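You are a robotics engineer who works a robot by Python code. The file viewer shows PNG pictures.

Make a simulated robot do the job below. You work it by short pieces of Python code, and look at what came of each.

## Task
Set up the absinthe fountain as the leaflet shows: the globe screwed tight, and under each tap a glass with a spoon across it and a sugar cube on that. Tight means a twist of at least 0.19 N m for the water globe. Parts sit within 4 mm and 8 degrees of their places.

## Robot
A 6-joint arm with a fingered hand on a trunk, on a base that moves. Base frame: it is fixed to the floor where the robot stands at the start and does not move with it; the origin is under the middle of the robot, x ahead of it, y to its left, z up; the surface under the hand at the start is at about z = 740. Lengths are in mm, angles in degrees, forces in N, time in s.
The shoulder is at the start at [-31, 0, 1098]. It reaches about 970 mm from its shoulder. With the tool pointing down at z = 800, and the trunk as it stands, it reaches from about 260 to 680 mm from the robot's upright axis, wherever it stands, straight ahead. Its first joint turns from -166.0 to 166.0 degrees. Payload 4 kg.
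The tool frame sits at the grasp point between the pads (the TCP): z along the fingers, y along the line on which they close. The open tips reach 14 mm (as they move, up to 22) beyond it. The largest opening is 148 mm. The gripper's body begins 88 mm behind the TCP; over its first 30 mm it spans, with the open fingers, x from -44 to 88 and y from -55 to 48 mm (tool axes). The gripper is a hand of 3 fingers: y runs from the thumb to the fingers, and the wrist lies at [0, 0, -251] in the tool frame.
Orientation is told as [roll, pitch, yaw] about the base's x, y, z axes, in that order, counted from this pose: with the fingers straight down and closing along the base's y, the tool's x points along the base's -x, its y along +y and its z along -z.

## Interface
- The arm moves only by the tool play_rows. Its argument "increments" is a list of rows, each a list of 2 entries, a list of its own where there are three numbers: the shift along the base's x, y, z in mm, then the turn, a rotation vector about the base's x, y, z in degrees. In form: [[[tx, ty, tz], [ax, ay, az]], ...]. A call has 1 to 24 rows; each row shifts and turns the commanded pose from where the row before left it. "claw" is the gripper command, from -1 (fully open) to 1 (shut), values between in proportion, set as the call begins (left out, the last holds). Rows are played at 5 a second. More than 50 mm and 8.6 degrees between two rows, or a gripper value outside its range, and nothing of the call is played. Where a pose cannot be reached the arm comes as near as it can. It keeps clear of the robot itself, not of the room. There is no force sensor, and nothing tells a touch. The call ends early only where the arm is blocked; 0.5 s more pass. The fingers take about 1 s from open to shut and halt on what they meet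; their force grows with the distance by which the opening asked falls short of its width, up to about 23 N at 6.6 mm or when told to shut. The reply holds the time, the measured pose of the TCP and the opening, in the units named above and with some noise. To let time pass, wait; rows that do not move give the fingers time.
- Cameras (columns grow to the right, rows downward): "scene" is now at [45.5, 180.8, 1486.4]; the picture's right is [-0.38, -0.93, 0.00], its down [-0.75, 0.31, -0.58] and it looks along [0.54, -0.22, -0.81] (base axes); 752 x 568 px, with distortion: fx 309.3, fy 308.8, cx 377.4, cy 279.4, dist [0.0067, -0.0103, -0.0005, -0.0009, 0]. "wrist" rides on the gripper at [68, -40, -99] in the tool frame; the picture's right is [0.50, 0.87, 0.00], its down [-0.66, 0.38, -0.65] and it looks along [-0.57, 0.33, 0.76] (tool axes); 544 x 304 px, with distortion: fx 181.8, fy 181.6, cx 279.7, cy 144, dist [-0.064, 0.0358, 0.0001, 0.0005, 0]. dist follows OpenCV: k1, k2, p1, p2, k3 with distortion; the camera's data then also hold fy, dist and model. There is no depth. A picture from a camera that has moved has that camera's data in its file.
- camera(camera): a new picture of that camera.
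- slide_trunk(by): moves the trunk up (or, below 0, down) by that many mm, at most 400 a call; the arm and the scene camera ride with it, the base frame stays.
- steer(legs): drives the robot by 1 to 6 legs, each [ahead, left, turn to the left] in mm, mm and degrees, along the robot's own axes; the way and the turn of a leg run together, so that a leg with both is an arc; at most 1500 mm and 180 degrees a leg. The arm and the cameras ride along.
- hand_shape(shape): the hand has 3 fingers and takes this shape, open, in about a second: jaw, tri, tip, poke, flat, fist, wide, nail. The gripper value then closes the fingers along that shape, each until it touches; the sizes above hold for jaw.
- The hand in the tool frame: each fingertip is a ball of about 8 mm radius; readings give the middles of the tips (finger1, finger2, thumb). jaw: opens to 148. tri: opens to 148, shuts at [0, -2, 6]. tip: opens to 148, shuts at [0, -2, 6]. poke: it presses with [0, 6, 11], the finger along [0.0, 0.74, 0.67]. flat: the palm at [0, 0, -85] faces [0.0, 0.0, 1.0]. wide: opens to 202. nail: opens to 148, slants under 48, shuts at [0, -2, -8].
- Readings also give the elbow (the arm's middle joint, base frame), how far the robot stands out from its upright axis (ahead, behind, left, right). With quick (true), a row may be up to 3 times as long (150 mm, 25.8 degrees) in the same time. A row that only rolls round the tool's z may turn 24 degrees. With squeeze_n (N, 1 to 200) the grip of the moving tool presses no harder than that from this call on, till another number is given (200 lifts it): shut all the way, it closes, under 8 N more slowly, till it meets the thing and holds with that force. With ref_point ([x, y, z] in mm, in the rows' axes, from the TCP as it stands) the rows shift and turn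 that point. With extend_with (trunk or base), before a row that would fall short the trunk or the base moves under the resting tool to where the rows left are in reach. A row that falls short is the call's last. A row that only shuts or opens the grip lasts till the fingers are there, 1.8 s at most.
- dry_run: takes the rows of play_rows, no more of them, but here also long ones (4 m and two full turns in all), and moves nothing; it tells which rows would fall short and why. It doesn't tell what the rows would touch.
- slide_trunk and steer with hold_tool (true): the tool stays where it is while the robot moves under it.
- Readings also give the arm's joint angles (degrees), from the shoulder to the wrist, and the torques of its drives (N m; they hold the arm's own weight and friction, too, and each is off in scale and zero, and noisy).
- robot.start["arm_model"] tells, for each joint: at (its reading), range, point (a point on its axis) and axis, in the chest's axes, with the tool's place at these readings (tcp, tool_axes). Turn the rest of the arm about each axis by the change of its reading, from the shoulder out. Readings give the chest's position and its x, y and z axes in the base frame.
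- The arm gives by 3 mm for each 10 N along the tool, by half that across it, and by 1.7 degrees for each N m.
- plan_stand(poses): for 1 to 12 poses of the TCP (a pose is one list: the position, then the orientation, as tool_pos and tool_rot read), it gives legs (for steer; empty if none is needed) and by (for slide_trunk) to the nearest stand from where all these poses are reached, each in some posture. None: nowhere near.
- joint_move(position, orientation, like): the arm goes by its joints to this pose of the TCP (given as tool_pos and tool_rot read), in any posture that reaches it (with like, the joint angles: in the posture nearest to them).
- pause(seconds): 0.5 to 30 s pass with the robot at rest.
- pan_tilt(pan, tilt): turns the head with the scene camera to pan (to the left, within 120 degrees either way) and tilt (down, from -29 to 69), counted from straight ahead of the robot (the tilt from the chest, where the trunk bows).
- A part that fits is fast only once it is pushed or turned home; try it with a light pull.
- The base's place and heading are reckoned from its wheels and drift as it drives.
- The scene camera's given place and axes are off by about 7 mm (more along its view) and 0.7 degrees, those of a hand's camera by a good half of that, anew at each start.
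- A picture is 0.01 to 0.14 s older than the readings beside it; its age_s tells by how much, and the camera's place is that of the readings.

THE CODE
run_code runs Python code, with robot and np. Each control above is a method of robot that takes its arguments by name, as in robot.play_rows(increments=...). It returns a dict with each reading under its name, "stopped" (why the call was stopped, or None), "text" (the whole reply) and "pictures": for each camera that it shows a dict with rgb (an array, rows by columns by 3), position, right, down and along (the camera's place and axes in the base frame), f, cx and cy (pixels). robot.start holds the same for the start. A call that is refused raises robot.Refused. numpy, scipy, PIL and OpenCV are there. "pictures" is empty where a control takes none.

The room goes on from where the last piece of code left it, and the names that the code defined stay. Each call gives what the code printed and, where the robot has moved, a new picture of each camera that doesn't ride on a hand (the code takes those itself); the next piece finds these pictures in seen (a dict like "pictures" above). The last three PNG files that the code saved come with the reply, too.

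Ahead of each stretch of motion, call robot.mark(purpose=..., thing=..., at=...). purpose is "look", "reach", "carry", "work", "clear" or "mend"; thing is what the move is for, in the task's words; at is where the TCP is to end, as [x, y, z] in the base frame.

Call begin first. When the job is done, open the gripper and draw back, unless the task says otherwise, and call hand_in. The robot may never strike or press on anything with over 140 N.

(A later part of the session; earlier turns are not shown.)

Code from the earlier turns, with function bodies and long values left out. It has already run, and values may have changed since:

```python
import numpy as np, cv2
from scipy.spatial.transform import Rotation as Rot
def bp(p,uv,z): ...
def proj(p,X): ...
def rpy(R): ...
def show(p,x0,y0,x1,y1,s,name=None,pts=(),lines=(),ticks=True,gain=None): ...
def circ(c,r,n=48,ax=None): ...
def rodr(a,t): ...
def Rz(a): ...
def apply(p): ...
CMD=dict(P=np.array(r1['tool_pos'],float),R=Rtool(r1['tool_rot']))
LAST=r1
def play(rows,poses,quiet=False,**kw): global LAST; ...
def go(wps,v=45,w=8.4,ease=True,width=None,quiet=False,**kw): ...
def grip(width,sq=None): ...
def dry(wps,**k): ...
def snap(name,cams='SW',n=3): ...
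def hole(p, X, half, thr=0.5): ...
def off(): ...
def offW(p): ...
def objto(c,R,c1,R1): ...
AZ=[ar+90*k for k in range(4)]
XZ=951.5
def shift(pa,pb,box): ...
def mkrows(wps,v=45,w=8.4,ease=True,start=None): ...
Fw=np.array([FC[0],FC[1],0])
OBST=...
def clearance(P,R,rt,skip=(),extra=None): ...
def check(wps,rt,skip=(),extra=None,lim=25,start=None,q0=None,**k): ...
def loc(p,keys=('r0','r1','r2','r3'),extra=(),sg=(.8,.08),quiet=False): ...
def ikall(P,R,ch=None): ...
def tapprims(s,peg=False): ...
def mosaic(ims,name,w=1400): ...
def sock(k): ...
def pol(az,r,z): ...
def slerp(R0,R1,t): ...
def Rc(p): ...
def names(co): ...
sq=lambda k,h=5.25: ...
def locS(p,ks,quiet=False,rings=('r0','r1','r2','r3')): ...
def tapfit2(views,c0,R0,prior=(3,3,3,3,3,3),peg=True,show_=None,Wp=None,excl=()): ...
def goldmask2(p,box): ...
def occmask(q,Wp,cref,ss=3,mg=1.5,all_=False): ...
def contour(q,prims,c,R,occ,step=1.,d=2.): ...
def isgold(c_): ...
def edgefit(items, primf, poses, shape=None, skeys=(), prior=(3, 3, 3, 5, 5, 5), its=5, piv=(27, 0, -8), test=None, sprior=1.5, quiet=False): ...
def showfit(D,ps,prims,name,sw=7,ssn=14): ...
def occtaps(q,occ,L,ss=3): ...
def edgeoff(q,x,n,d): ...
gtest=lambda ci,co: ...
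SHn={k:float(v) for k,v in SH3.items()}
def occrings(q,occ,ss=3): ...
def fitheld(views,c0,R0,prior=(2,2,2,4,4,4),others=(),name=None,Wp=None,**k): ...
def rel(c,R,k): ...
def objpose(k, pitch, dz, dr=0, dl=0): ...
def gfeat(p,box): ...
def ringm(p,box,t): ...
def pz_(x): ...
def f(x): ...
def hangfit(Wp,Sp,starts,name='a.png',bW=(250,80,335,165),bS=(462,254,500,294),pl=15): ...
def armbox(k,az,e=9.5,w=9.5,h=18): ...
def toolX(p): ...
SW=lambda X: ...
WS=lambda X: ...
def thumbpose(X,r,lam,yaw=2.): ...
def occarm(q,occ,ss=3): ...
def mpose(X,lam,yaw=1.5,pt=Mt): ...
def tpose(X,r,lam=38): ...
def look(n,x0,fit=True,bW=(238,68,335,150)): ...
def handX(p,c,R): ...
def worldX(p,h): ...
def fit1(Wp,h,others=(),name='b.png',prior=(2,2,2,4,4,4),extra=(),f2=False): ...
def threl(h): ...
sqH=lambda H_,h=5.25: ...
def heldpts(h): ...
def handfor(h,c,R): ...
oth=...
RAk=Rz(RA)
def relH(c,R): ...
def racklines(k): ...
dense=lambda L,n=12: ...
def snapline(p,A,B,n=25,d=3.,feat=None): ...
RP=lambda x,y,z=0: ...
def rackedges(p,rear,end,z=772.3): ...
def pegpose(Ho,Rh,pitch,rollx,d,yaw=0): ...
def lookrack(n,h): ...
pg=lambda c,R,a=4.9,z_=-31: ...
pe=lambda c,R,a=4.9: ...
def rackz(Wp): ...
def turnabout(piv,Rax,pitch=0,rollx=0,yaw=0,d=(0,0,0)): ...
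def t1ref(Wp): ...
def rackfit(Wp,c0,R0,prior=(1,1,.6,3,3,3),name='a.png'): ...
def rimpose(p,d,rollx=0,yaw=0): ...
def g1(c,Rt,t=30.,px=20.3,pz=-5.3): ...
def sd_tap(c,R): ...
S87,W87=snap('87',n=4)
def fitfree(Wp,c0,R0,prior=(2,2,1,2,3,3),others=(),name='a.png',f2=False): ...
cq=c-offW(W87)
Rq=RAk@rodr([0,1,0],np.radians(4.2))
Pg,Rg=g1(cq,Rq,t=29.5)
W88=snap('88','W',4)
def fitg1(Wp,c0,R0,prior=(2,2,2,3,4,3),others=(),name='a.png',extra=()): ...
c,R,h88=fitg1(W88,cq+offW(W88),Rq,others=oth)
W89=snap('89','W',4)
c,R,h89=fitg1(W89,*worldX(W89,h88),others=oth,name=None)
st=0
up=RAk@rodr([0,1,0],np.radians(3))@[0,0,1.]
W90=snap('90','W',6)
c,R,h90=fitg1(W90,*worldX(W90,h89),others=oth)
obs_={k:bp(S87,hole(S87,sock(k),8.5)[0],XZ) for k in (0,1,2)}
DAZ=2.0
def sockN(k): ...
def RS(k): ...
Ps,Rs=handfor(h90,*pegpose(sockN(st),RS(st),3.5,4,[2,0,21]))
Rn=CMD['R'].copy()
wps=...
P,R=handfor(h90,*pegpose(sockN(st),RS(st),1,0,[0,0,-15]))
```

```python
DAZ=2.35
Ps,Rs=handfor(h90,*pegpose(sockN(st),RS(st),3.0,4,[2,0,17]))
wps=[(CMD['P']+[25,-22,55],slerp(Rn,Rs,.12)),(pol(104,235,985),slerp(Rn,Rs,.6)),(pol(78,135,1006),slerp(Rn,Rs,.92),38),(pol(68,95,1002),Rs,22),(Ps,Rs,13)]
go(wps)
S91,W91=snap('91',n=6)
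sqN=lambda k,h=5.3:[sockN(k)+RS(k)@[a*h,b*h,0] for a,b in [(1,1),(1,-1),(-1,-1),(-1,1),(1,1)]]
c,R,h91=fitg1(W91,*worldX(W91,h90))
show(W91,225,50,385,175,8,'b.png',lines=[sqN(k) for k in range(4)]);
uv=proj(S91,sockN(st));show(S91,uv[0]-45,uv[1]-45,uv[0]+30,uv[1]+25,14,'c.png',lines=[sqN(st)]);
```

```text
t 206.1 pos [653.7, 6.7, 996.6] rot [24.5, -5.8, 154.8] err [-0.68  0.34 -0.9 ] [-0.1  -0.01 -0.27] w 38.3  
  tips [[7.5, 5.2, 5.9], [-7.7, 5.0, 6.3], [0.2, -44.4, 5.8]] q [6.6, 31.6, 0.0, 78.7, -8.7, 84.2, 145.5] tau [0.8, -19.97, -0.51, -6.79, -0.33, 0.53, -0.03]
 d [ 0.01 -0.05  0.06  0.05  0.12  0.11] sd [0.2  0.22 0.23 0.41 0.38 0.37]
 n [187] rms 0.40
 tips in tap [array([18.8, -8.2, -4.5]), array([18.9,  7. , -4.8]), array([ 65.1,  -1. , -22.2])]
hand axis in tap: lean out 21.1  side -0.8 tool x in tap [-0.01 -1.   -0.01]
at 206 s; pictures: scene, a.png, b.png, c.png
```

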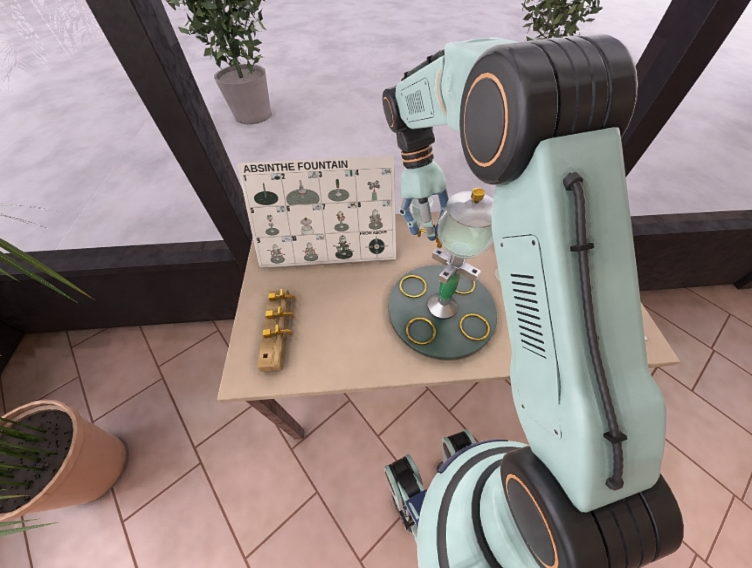

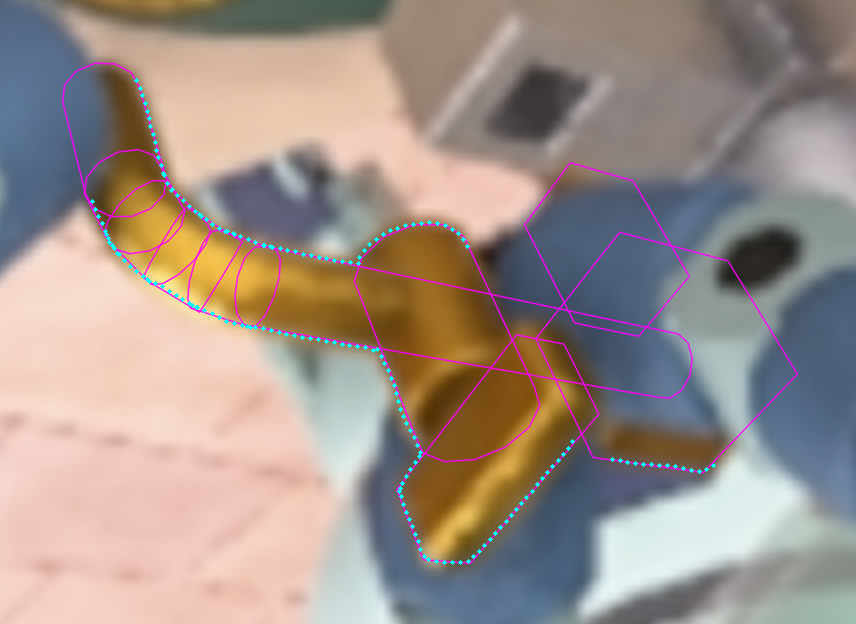

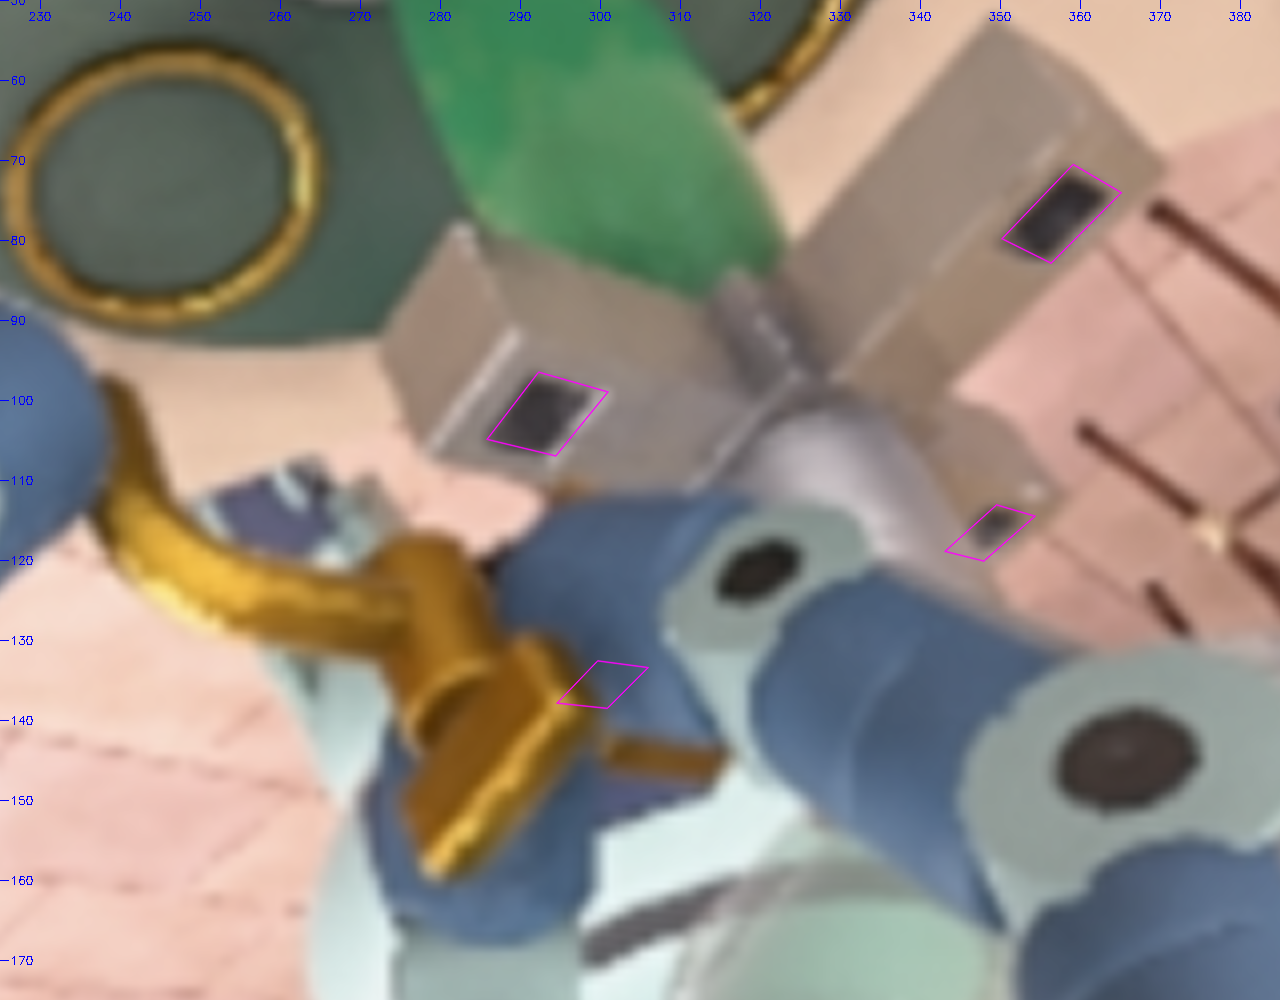

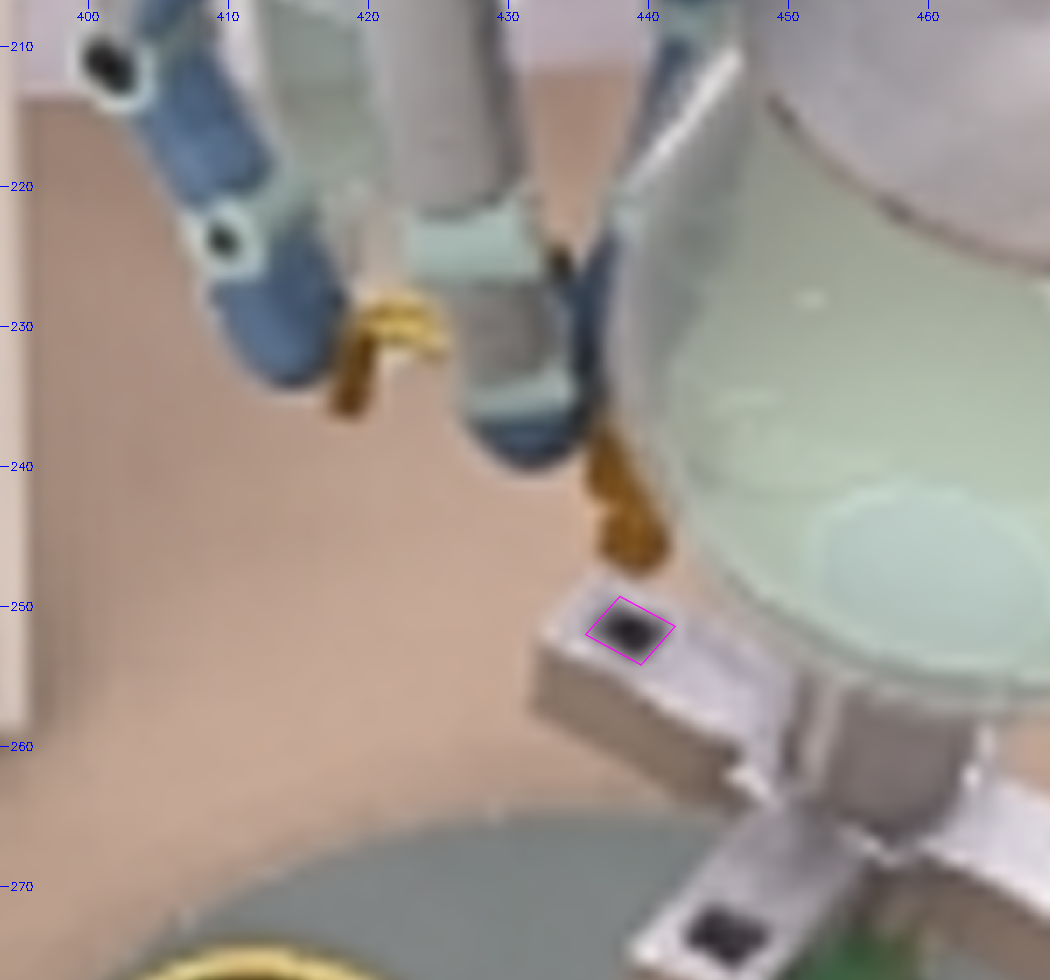

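```python
def locN(p,ks,rings=('r0','r1','r2','r3'),wts=None,quiet=False):
    ex=[]
    for k in ks:
        uv,a=hole(p,sockN(k),7.8);ex.append((sockN(k),uv,(wts or {}).get(k,.15)))
    loc(p,keys=rings,extra=ex,sg=(1.2,.1),quiet=quiet)
    if not quiet: print('   res',[(k,(e[1]-proj(p,e[0])).round(2).tolist()) for k,e in zip(ks,ex)])
def occglobe(q,occ,ss=3):
    occ=occ.copy();X=np.vstack([circ([Fw[0],Fw[1],z_],r_+1.5) for z_,r_ in GPROF]);uv=proj(q,X)*ss
    if q['cam']=='scene': cv2.fillConvexPoly(occ,cv2.convexHull(np.round(uv).astype(np.int32)),1)
    return occ
GPROF=[]
for z_ in np.arange(985,1104,6.):
    rr=np.arange(5,70,.5);d=OBST['globe'](np.stack([Fw[0]+rr,Fw[1]+0*rr,z_+0*rr],1));GPROF.append((z_,float(rr[np.argmin(np.abs(d))])))
print(GPROF)
def fitj(Wp,Sp,h,k,prior=(2,2,2,3,3,3),others=(),name='a.png',glob=True):
    c0,R0=worldX(Wp,h)
    for i in range(2):
        it=[]
        for q in (Wp,Sp):
            if q is None: continue
            o=occtaps(q,occmask(q,Wp,c0+R0@[20,0,-8],mg=1.8 if q['cam']=='wrist' else .5),others);o=occrings(q,o)
            it.append((q,0,occglobe(q,o) if glob else o))
        ps,s=edgefit(it,lambda s:tapprims(s,True),[(c0,R0)],SHn,prior=prior,test=lambda ci,co:(ci>45)&(ci-co>30),piv=(25,0,-8),quiet=i==0);c0,R0=ps[0]
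    if name: showfit(edgefit.D,ps,tapprims(s,True),name,sw=7,ssn=16)
    h=handX(Wp,c0,R0);tp_,R_=toolX(Wp);print(' tips in tap',[((tp_+R_@t_-c0)@R0).round(1) for t_ in Wp['tips']]);threl(h)
    print(' angles (pitch,roll,yaw)',Rot.from_matrix(RS(k).T@R0).as_euler('yxz',degrees=True).round(1),'peg tip',((c0+R0@[0,0,-31]-sockN(k))@RS(k)).round(2))
    return c0,R0,h
locN(W91,[0,3]);locN(S91,[0,1,2],rings=('r0','r1','r2'))
c,R,h=fitj(W91,None,h91,st,name=None)
c,R,h91=fitj(W91,S91,h91,st)
```

```text
[(np.float64(985.0), 14.0), (np.float64(991.0), 16.5), (np.float64(997.0), 24.5), (np.float64(1003.0), 31.5), (np.float64(1009.0), 37.0), (np.float64(1015.0), 41.5), (np.float64(1021.0), 46.0), (np.float64(1027.0), 50.0), (np.float64(1033.0), 51.5), (np.float64(1039.0), 53.0), (np.float64(1045.0), 54.5), (np.float64(1051.0), 56.0), (np.float64(1057.0), 56.0), (np.float64(1063.0), 54.5), (np.float64(1069.0), 53.5), (np.float64(1075.0), 52.0), (np.float64(1081.0), 51.0), (np.float64(1087.0), 49.5), (np.float64(1093.0), 48.5), (np.float64(1099.0), 47.0)]
loc W91 5 [ 1.45 -0.53  0.96 -0.04 -0.01 -0.13] res 0.39
   res [(0, [-0.11, 0.06]), (3, [0.04, -0.01])]
loc S91 6 [-0.07  0.28 -0.05  0.01  0.01  0.01] res 0.21
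   res [(0, [-0.01, 0.21]), (1, [0.06, -0.16]), (2, [-0.02, -0.05])]
 d [-0.03  0.05 -0.05 -0.03 -0.12 -0.1 ] sd [0.2  0.24 0.24 0.42 0.44 0.42]
 n [181] rms 0.40
 tips in tap [array([18.9, -8.4, -4.3]), array([19. ,  6.8, -4.6]), array([ 65.1,  -0.9, -22.4])]
hand axis in tap: lean out 21.6  side -0.8 tool x in tap [ 0.   -1.   -0.01]
 angles (pitch,roll,yaw) [ 2.8  5.  -1.1] peg tip [ 1.5  -0.07 15.41]
 d [-0.    0.01 -0.01 -0.01 -0.02 -0.01] sd [0.09 0.11 0.11 0.4  0.24 0.22]
 n [179, 55] rms 0.50
 tips in tap [array([18.8, -8.3, -4.4]), array([18.8,  6.9, -4.7]), array([ 64.9,  -0.7, -22.5])]
hand axis in tap: lean out 21.7  side -0.6 tool x in tap [ 0.   -1.   -0.01]
 angles (pitch,roll,yaw) [ 2.8  5.1 -1.2] peg tip [ 1.69 -0.08 15.47]
at 206 s; pictures: a.png
```

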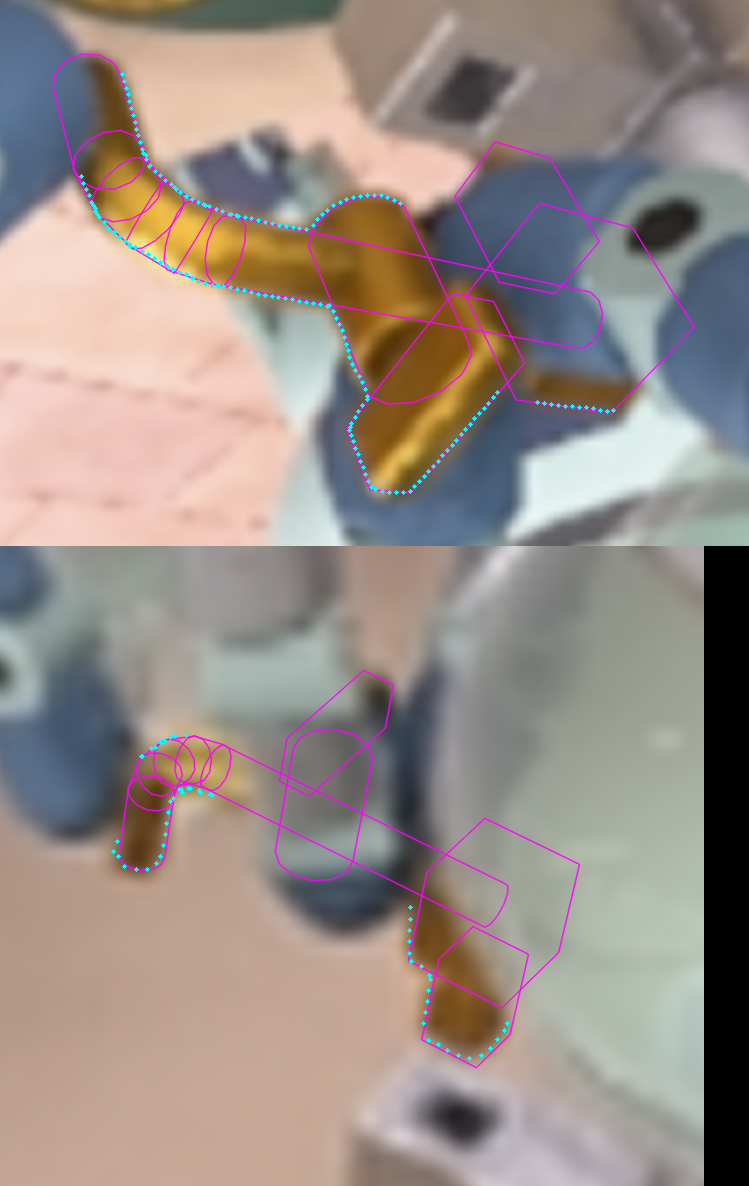

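```python
P,Rh=objto(c,R,*pegpose(sockN(st),RS(st),2.5,3.5,[0.1,0.15,2.2]))
go([(P,Rh,5)],v=5,w=1.5,ease=False)
S92,W92=snap('92',n=6)
def locrel(p,ref,ks,**k):
    # like locN, but each socket keeps the offset it showed in the reference picture
    ex=[]
    for k_ in ks:
        X=bp(ref,hole(ref,sockN(k_),7.8)[0],XZ);ex.append((X,hole(p,sockN(k_),7.8)[0],.12))
    p['ex']=ref['ex'].copy();apply(p);loc(p,keys=k.get('rings',('r0','r1','r2','r3')),extra=ex,sg=(1.5,.12))
    print('   res',[(e[1]-proj(p,e[0])).round(2).tolist() for e in ex])
locrel(W92,W91,[3]);locrel(S92,S91,[1,2],rings=('r0','r1','r2'))
c,R,h92=fitj(W92,S92,h91,st)
uv=proj(S92,sockN(st))
mosaic([show(W92,280,95,315,125,20,None),show(W92,280,95,315,125,20,None,lines=[sqN(st),pg(c,R,4.7)]),show(S92,uv[0]-14,uv[1]-16,uv[0]+14,uv[1]+8,25,None),show(S92,uv[0]-14,uv[1]-16,uv[0]+14,uv[1]+8,25,None,lines=[sqN(st),pg(c,R,4.7)])],'b.png',1420)
```

```text
t 207.2 pos [651.9, 5.8, 984.4] rot [24.1, -4.0, 156.1] err [-0.28  0.34  0.  ] [-0.08 -0.21 -0.21] w 38.3  
  tips [[7.5, 5.2, 5.9], [-7.7, 5.0, 6.3], [0.2, -44.4, 5.8]] q [5.8, 31.2, 0.0, 81.6, -10.3, 80.5, 146.6] tau [0.3, -19.28, -0.13, -6.76, -0.17, 0.38, 0.02]
loc W92 4 [ 0.9  -0.12  0.28 -0.08  0.08 -0.03] res 0.31
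   res [[0.01, 0.02]]
loc S92 5 [-0.01 -0.05 -0.02 -0.01  0.    0.02] res 0.06
   res [[0.01, 0.06], [-0.0, -0.05]]
 d [-0.04  0.05 -0.06  0.01 -0.03 -0.02] sd [0.09 0.1  0.11 0.39 0.23 0.2 ]
 n [183, 56] rms 0.52
 tips in tap [array([19.3, -8.8, -3.9]), array([19.3,  6.4, -4.2]), array([ 65.5,  -1.3, -21.9])]
hand axis in tap: lean out 21.5  side -0.7 tool x in tap [-0.   -1.   -0.01]
 angles (pitch,roll,yaw) [2.7 3.2 0.1] peg tip [0.36 0.5  3.29]
at 207 s; pictures: scene, a.png, b.png
```

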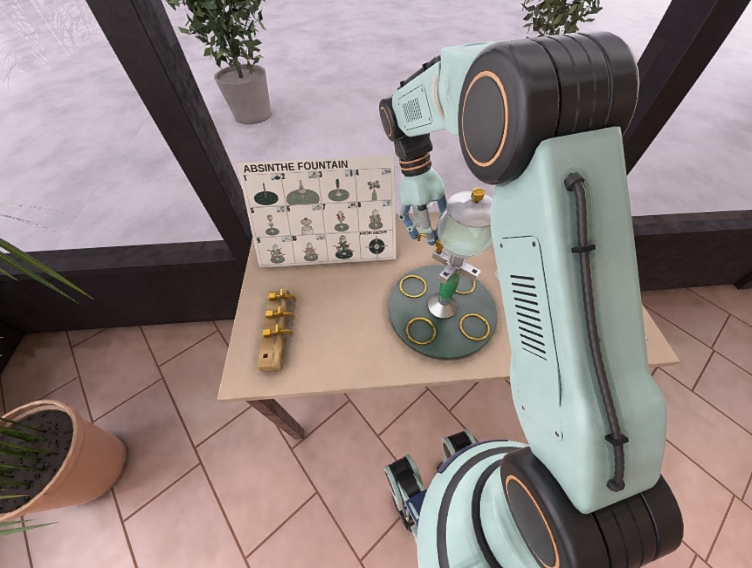

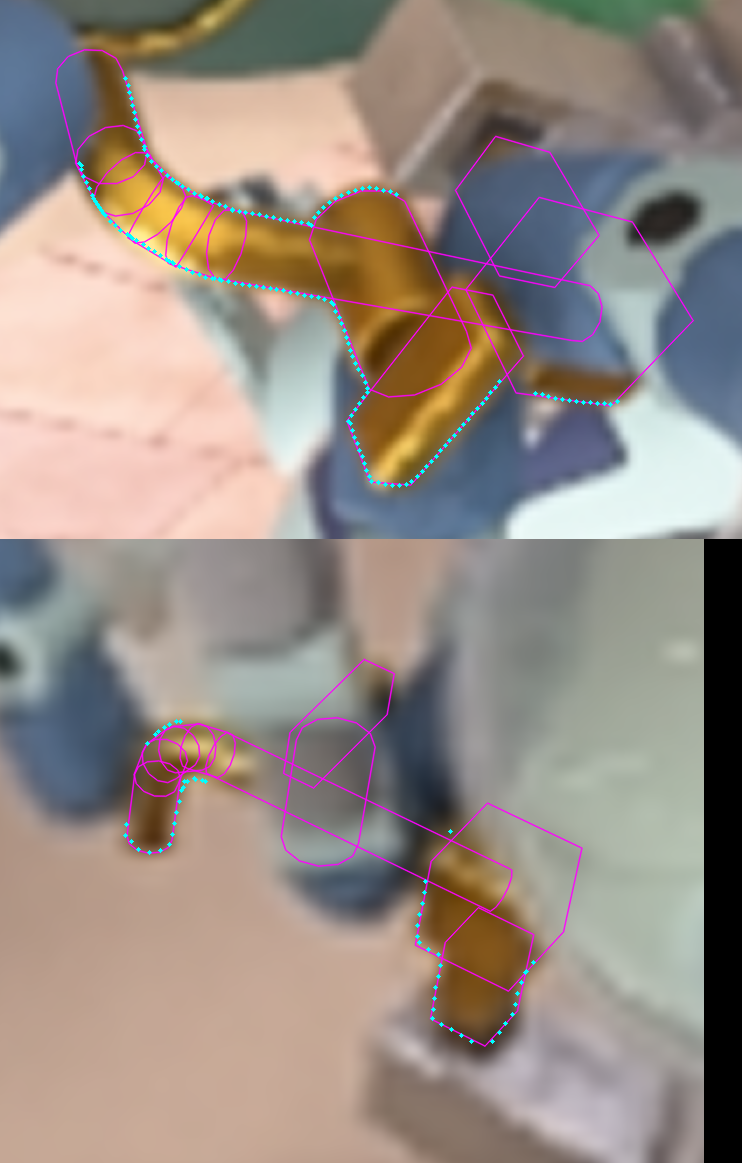

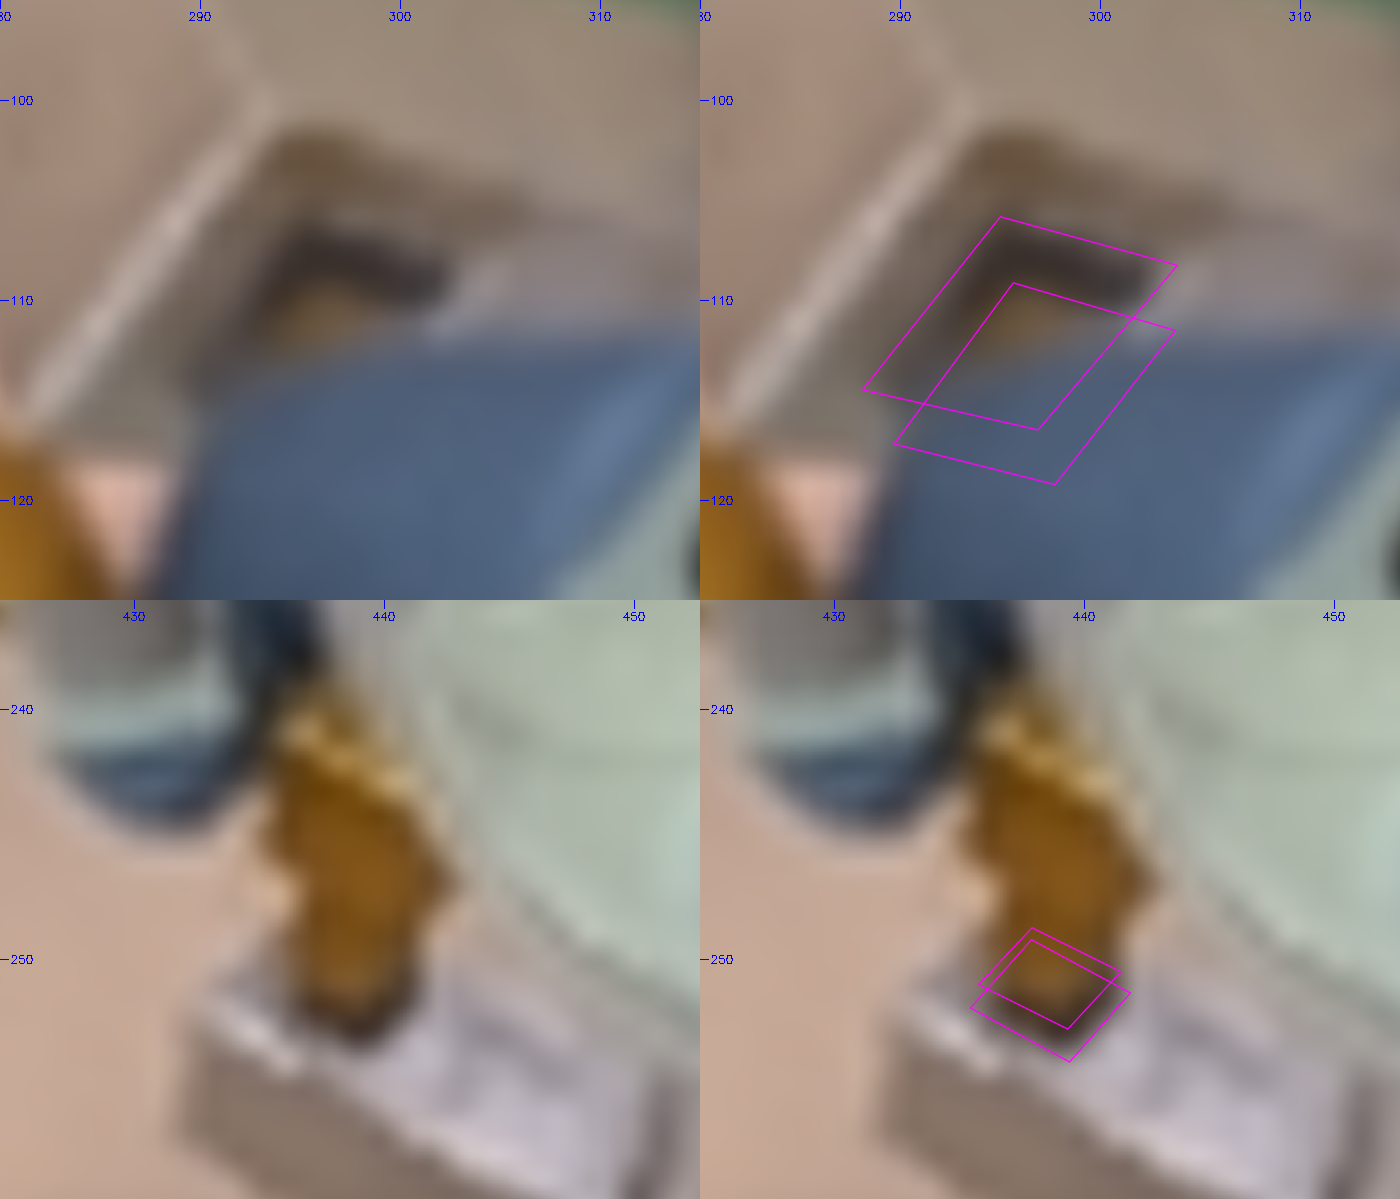

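```python
import inspect
tip=c+R@[0,0,-31.]
print('tip',(tip-sockN(0))@RS(0), 'off',off(), LAST['joint torques'])
P1,R1=turnabout(tip,RS(0),0,0,0,d=(-.3,-.4,-1.2))
P2=P1+[0,0,-4.2]
r=go([(P1,R1),(P2,R1)],v=2.2,ease=False)
print('off',off(),r['joint torques'])
S93,W93=snap('93')
print('tap in hand shift px',shift(W92,W93,(276,140,300,163)))
locrel(W93,W92,[3]) if False else None
mosaic([show(W92,200,90,360,220,4),show(W93,200,90,360,220,4)],'a.png')
u=proj(S93,sockN(0));b=(int(u[0]-28),int(u[1]-28),int(u[0]+28),int(u[1]+22))
mosaic([show(S92,*b,12),show(S93,*b,12)],'b.png')
```

```text
tip [0.36 0.5  3.29] off [-0.28  0.34  0.  ] [0.3, -19.28, -0.13, -6.76, -0.17, 0.38, 0.02]
t 208.3 pos [652.1, 4.6, 978.3] rot [24.2, -4.0, 156.1] err [-0.28 -0.46 -0.7 ] [-0.17 -0.17 -0.2 ] w 38.3  
  tips [[7.5, 5.2, 5.9], [-7.7, 5.0, 6.3], [0.2, -44.4, 5.8]] q [5.9, 31.4, 0.0, 82.1, -10.3, 79.7, 146.7] tau [0.35, -19.56, -0.43, -6.12, -0.18, 0.35, 0.0]
off [-0.28 -0.46 -0.7 ] [0.35, -19.56, -0.43, -6.12, -0.18, 0.35, 0.0]
tap in hand shift px [-0.32 -0.36]
at 208 s; pictures: scene, a.png, b.png
```

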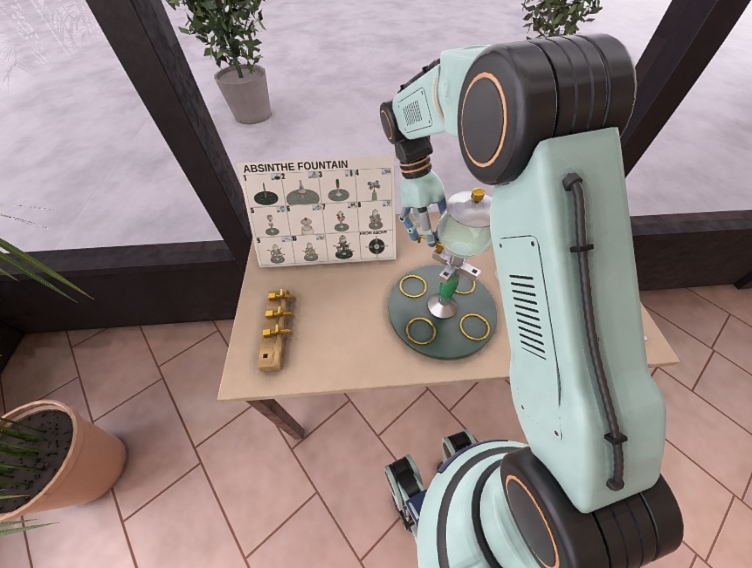

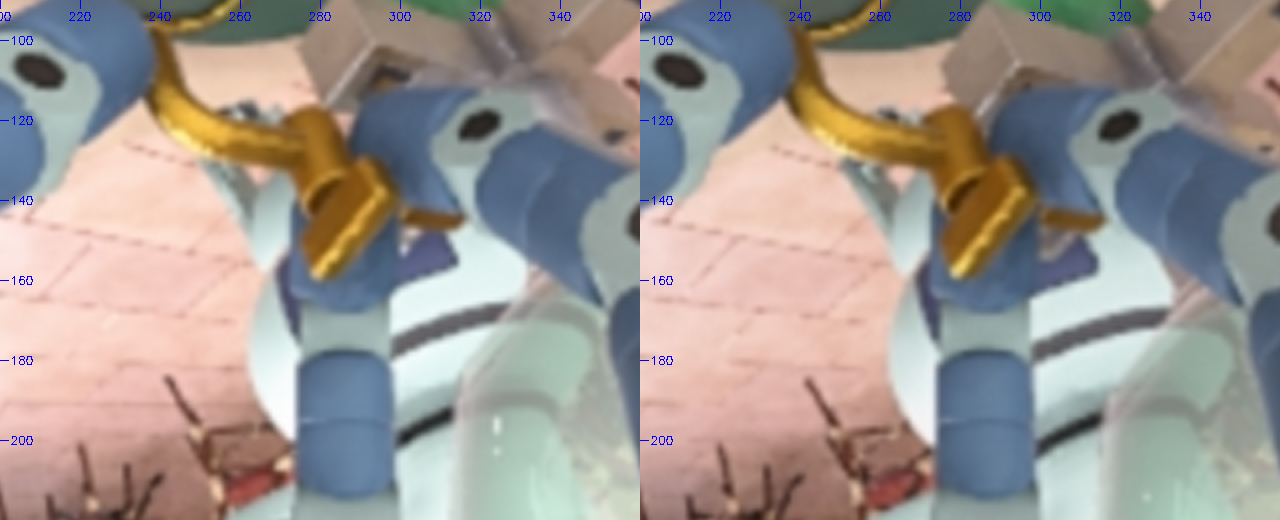

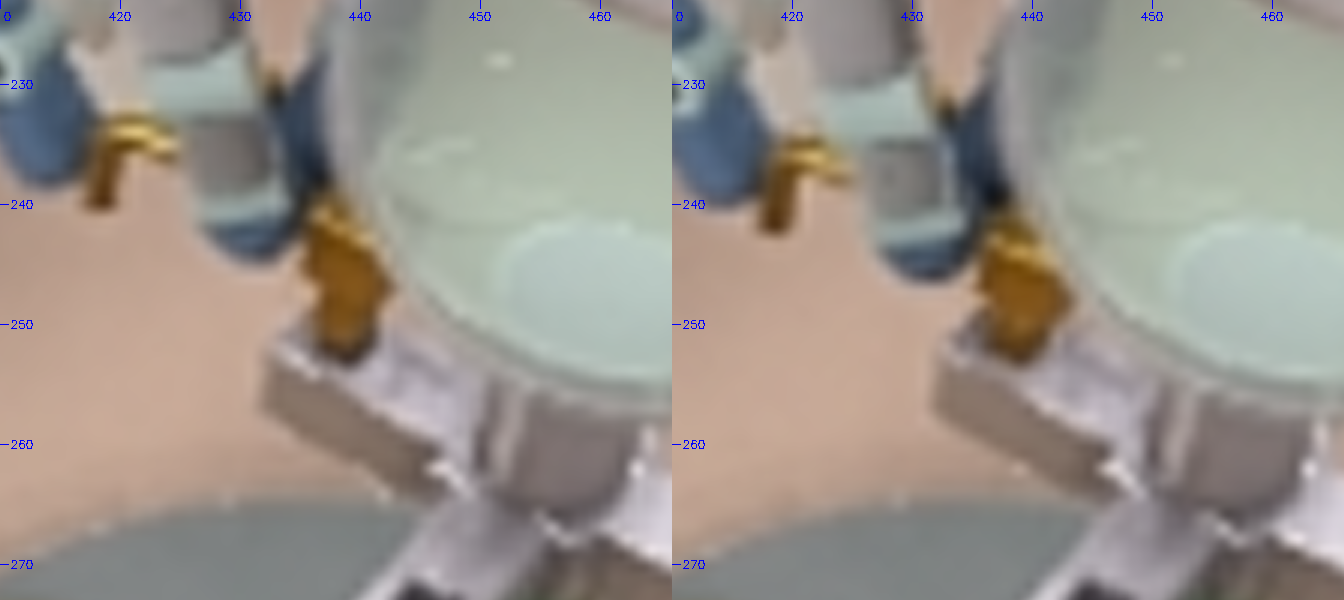

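```python
locN(W93,[3],quiet=True) if False else None
W93['ex']=W92['ex'].copy();apply(W93);loc(W93)
S93['ex']=S92['ex'].copy();apply(S93);locN(S93,[1,2],rings=('r0','r1','r2'))
print(S92['ex'],W92['ex'])
c93,R93,h93=fitj(W93,S93,h92,0)
print(h92[0],h93[0])
print('scene shifts: block',shift(S92,S93,(434,238,444,248)),'spout',shift(S92,S93,(416,231,424,242)),'finger',shift(S92,S93,(424,228,434,246)),'arm',shift(S92,S93,(432,254,452,265)))
```

```text
loc W93 3 [ 0.65  0.08 -0.19  0.    0.05 -0.  ] res 0.24
loc S93 5 [-0.06  0.37  0.16  0.    0.01 -0.  ] res 0.09
   res [(1, [0.07, -0.09]), (2, [-0.05, 0.01])]
[-0.01 -0.05 -0.02 -0.01  0.    0.02] [ 0.9  -0.12  0.28 -0.08  0.08 -0.03]
 d [ 0.02 -0.04  0.03  0.02  0.1   0.09] sd [0.09 0.12 0.12 0.42 0.23 0.22]
 n [182, 53] rms 0.54
 tips in tap [array([18.9, -8.3, -4.4]), array([19.1,  6.9, -4.7]), array([ 65.6,  -1.5, -21.1])]
hand axis in tap: lean out 19.9  side -1.0 tool x in tap [-0.01 -1.   -0.01]
 angles (pitch,roll,yaw) [4.2 3.2 1. ] peg tip [-1.   -0.34 -1.23]
[-1.33 24.54  9.4 ] [-0.54 24.5   8.33]
scene shifts: block [0.45 1.57] spout [0.22 1.79] finger [0.25 1.9 ] arm [-0.08  0.11]
at 208 s; pictures: a.png
```

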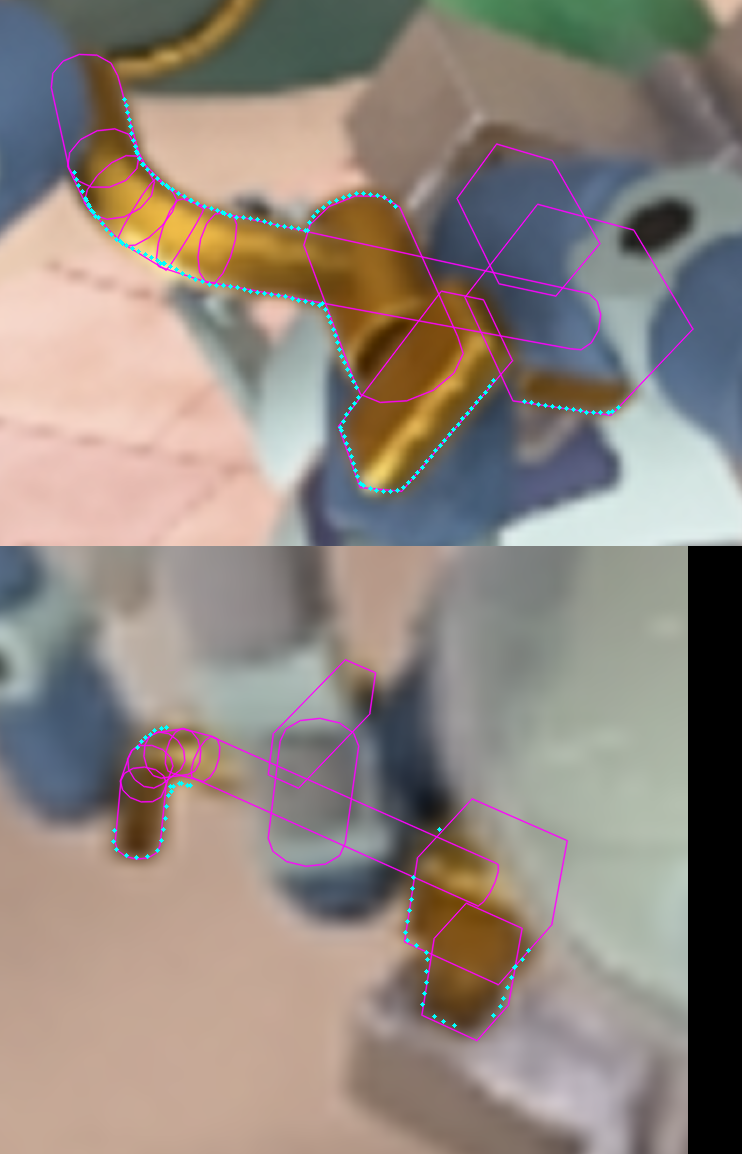

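```python
def sqr(k,a,z=0): return sockN(k)+np.array([[a,a,z],[-a,a,z],[-a,-a,z],[a,-a,z],[a,a,z]])@RS(k).T
def pegl(c,R):
    a=4.75;B=np.array([[a,a,-31],[-a,a,-31],[-a,-a,-31],[a,-a,-31],[a,a,-31]]);L=[c+B@R.T]
    for b in B[:4]: L.append(c+np.array([b,b+[0,0,15]])@R.T)
    return L
def arml(k): return [sockN(k)+np.array([[-25,10.5,0],[10.7,10.5,0],[10.7,-10.5,0],[-25,-10.5,0]])@RS(k).T,sqr(k,5.3)]
W93b=snap('93b','W',10);W93b['nom']=W93['nom'];W93b['ex']=W93['ex'];apply(W93b)
bw=(280,102,312,128)
mosaic([show(W92,*bw,20,gain=(20,200)),show(W93b,*bw,20,gain=(20,200)),show(W92,*bw,20,gain=(20,200),lines=arml(0)+pegl(c,R)),show(W93b,*bw,20,gain=(20,200),lines=arml(0)+pegl(c93,R93))],'a.png')
bs=(428,238,452,260)
mosaic([show(S92,*bs,26),show(S93,*bs,26),show(S92,*bs,26,lines=arml(0)+pegl(c,R)),show(S93,*bs,26,lines=arml(0)+pegl(c93,R93))],'b.png')
print((S93['position']-sockN(0))@RS(0),(W93['position']-sockN(0))@RS(0))
```

```text
[-181.69  454.52  537.12] [105.88 -72.06  94.74]
at 208 s; pictures: a.png, b.png
```

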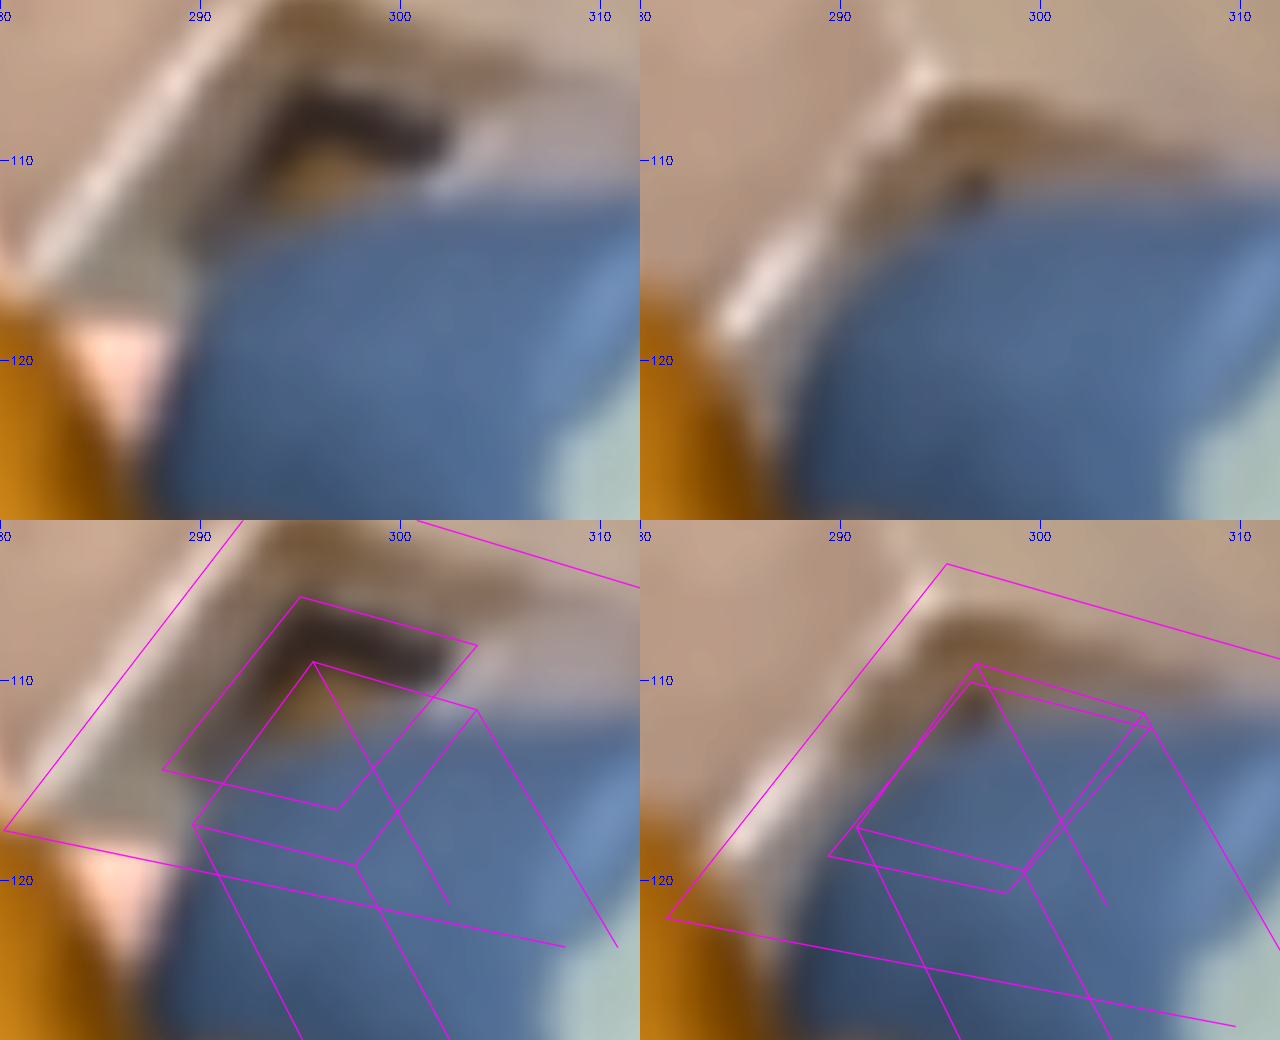

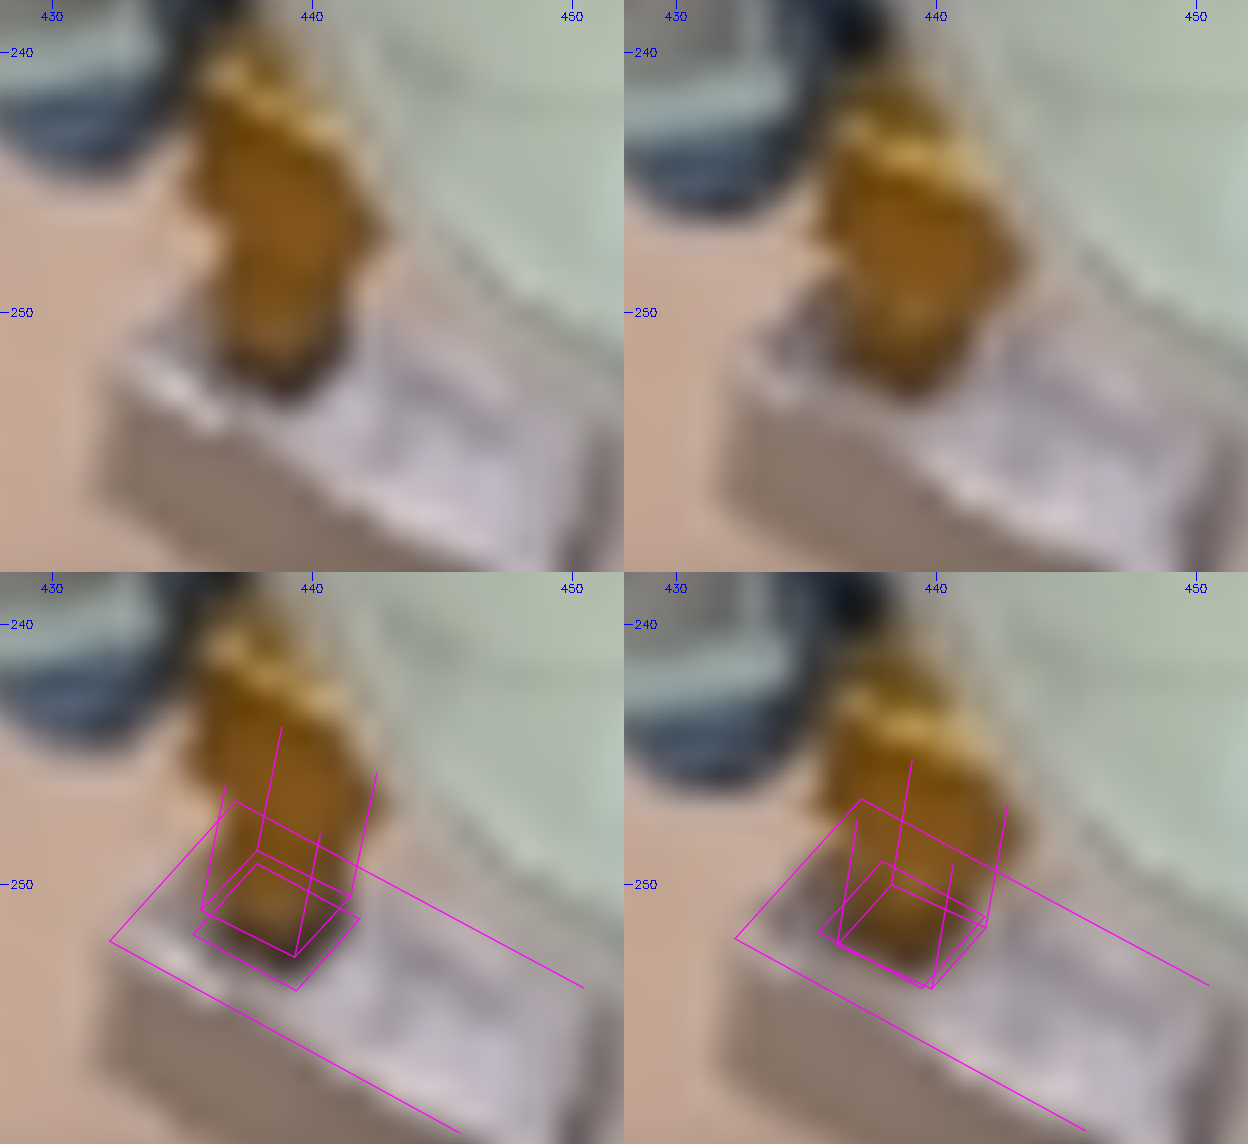

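```python
c,R=c93,R93
tip=c+R@[0,0,-31.]
P1,R1=turnabout(tip,RS(0),-.5,-.4,0,d=(.9,.45,.4))
P2,R2=turnabout(tip,RS(0),-1.0,-1.0,-.5,d=(1.0,.45,-2.6))
rows,poses=mkrows([(P1,R1)],v=5,ease=False)
r2,p2=mkrows([(P2,R2)],v=1.6,ease=False,start=poses[-1])
rows=rows+[[[0,0,0],[0,0,0]]]+r2;poses=poses+[poses[-1]]+p2
print(rows)
r=play(rows,poses)
S94,W94=snap('94')
print('tap in hand shift px',shift(W93,W94,(276,140,300,163)))
W94['ex']=W93['ex'].copy();apply(W94);loc(W94)
S94['ex']=S93['ex'].copy();apply(S94);locN(S94,[1,2],rings=('r0','r1','r2'))
c94,R94,h94=fitj(W94,S94,h93,0)
print('scene shifts: block',shift(S93,S94,(434,239,444,249)),'spout',shift(S93,S94,(416,233,424,244)),'finger',shift(S93,S94,(424,230,434,248)))
mosaic([show(S93,*bs,26),show(S94,*bs,26),show(W93b,*bw,20,gain=(20,200)),show(W94,*bw,20,gain=(20,200))],'b.png')
```

```text
[[[-0.3, 0.9, 0.7], [0.3, -0.6, 0.0]], [[0, 0, 0], [0, 0, 0]], [[-0.1, -0.1, -1.4], [0.1, -0.4, -0.2]], [[-0.1, -0.1, -1.4], [0.1, -0.3, -0.3]]]
t 209.4 pos [650.9, 5.3, 976.2] rot [23.0, -3.2, 155.7] err [-0.98 -0.46 -0.7 ] [ 0.11 -0.09 -0.18] w 38.2  
  tips [[8.0, 4.3, 5.9], [-7.7, 5.0, 6.3], [0.2, -44.4, 5.8]] q [5.9, 30.5, 0.0, 83.6, -10.1, 77.9, 147.4] tau [0.69, -19.93, -0.61, -6.01, -0.07, 0.38, -0.04]
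tap in hand shift px [-1.06 -1.25]
loc W94 3 [ 1.42  0.37 -0.02 -0.01  0.11 -0.01] res 0.4
loc S94 5 [-0.05  0.4   0.17  0.01  0.01  0.  ] res 0.09
   res [(1, [0.09, -0.05]), (2, [-0.06, -0.03])]
 d [-0.03  0.04 -0.05  0.01  0.12  0.09] sd [0.1  0.12 0.14 0.38 0.24 0.23]
 n [178, 45] rms 0.43
 tips in tap [array([19.6, -8.6, -4.3]), array([19.1,  7.1, -4.3]), array([ 66.2,  -1.3, -18.7])]
hand axis in tap: lean out 17.4  side -0.9 tool x in tap [-0.02 -1.   -0.01]
 angles (pitch,roll,yaw) [5.6 2.6 0.5] peg tip [-0.65  0.04 -1.95]
scene shifts: block [-0.27  0.63] spout [-0.29  0.62] finger [-0.88  0.8 ]
at 209 s; pictures: scene, a.png, b.png
```

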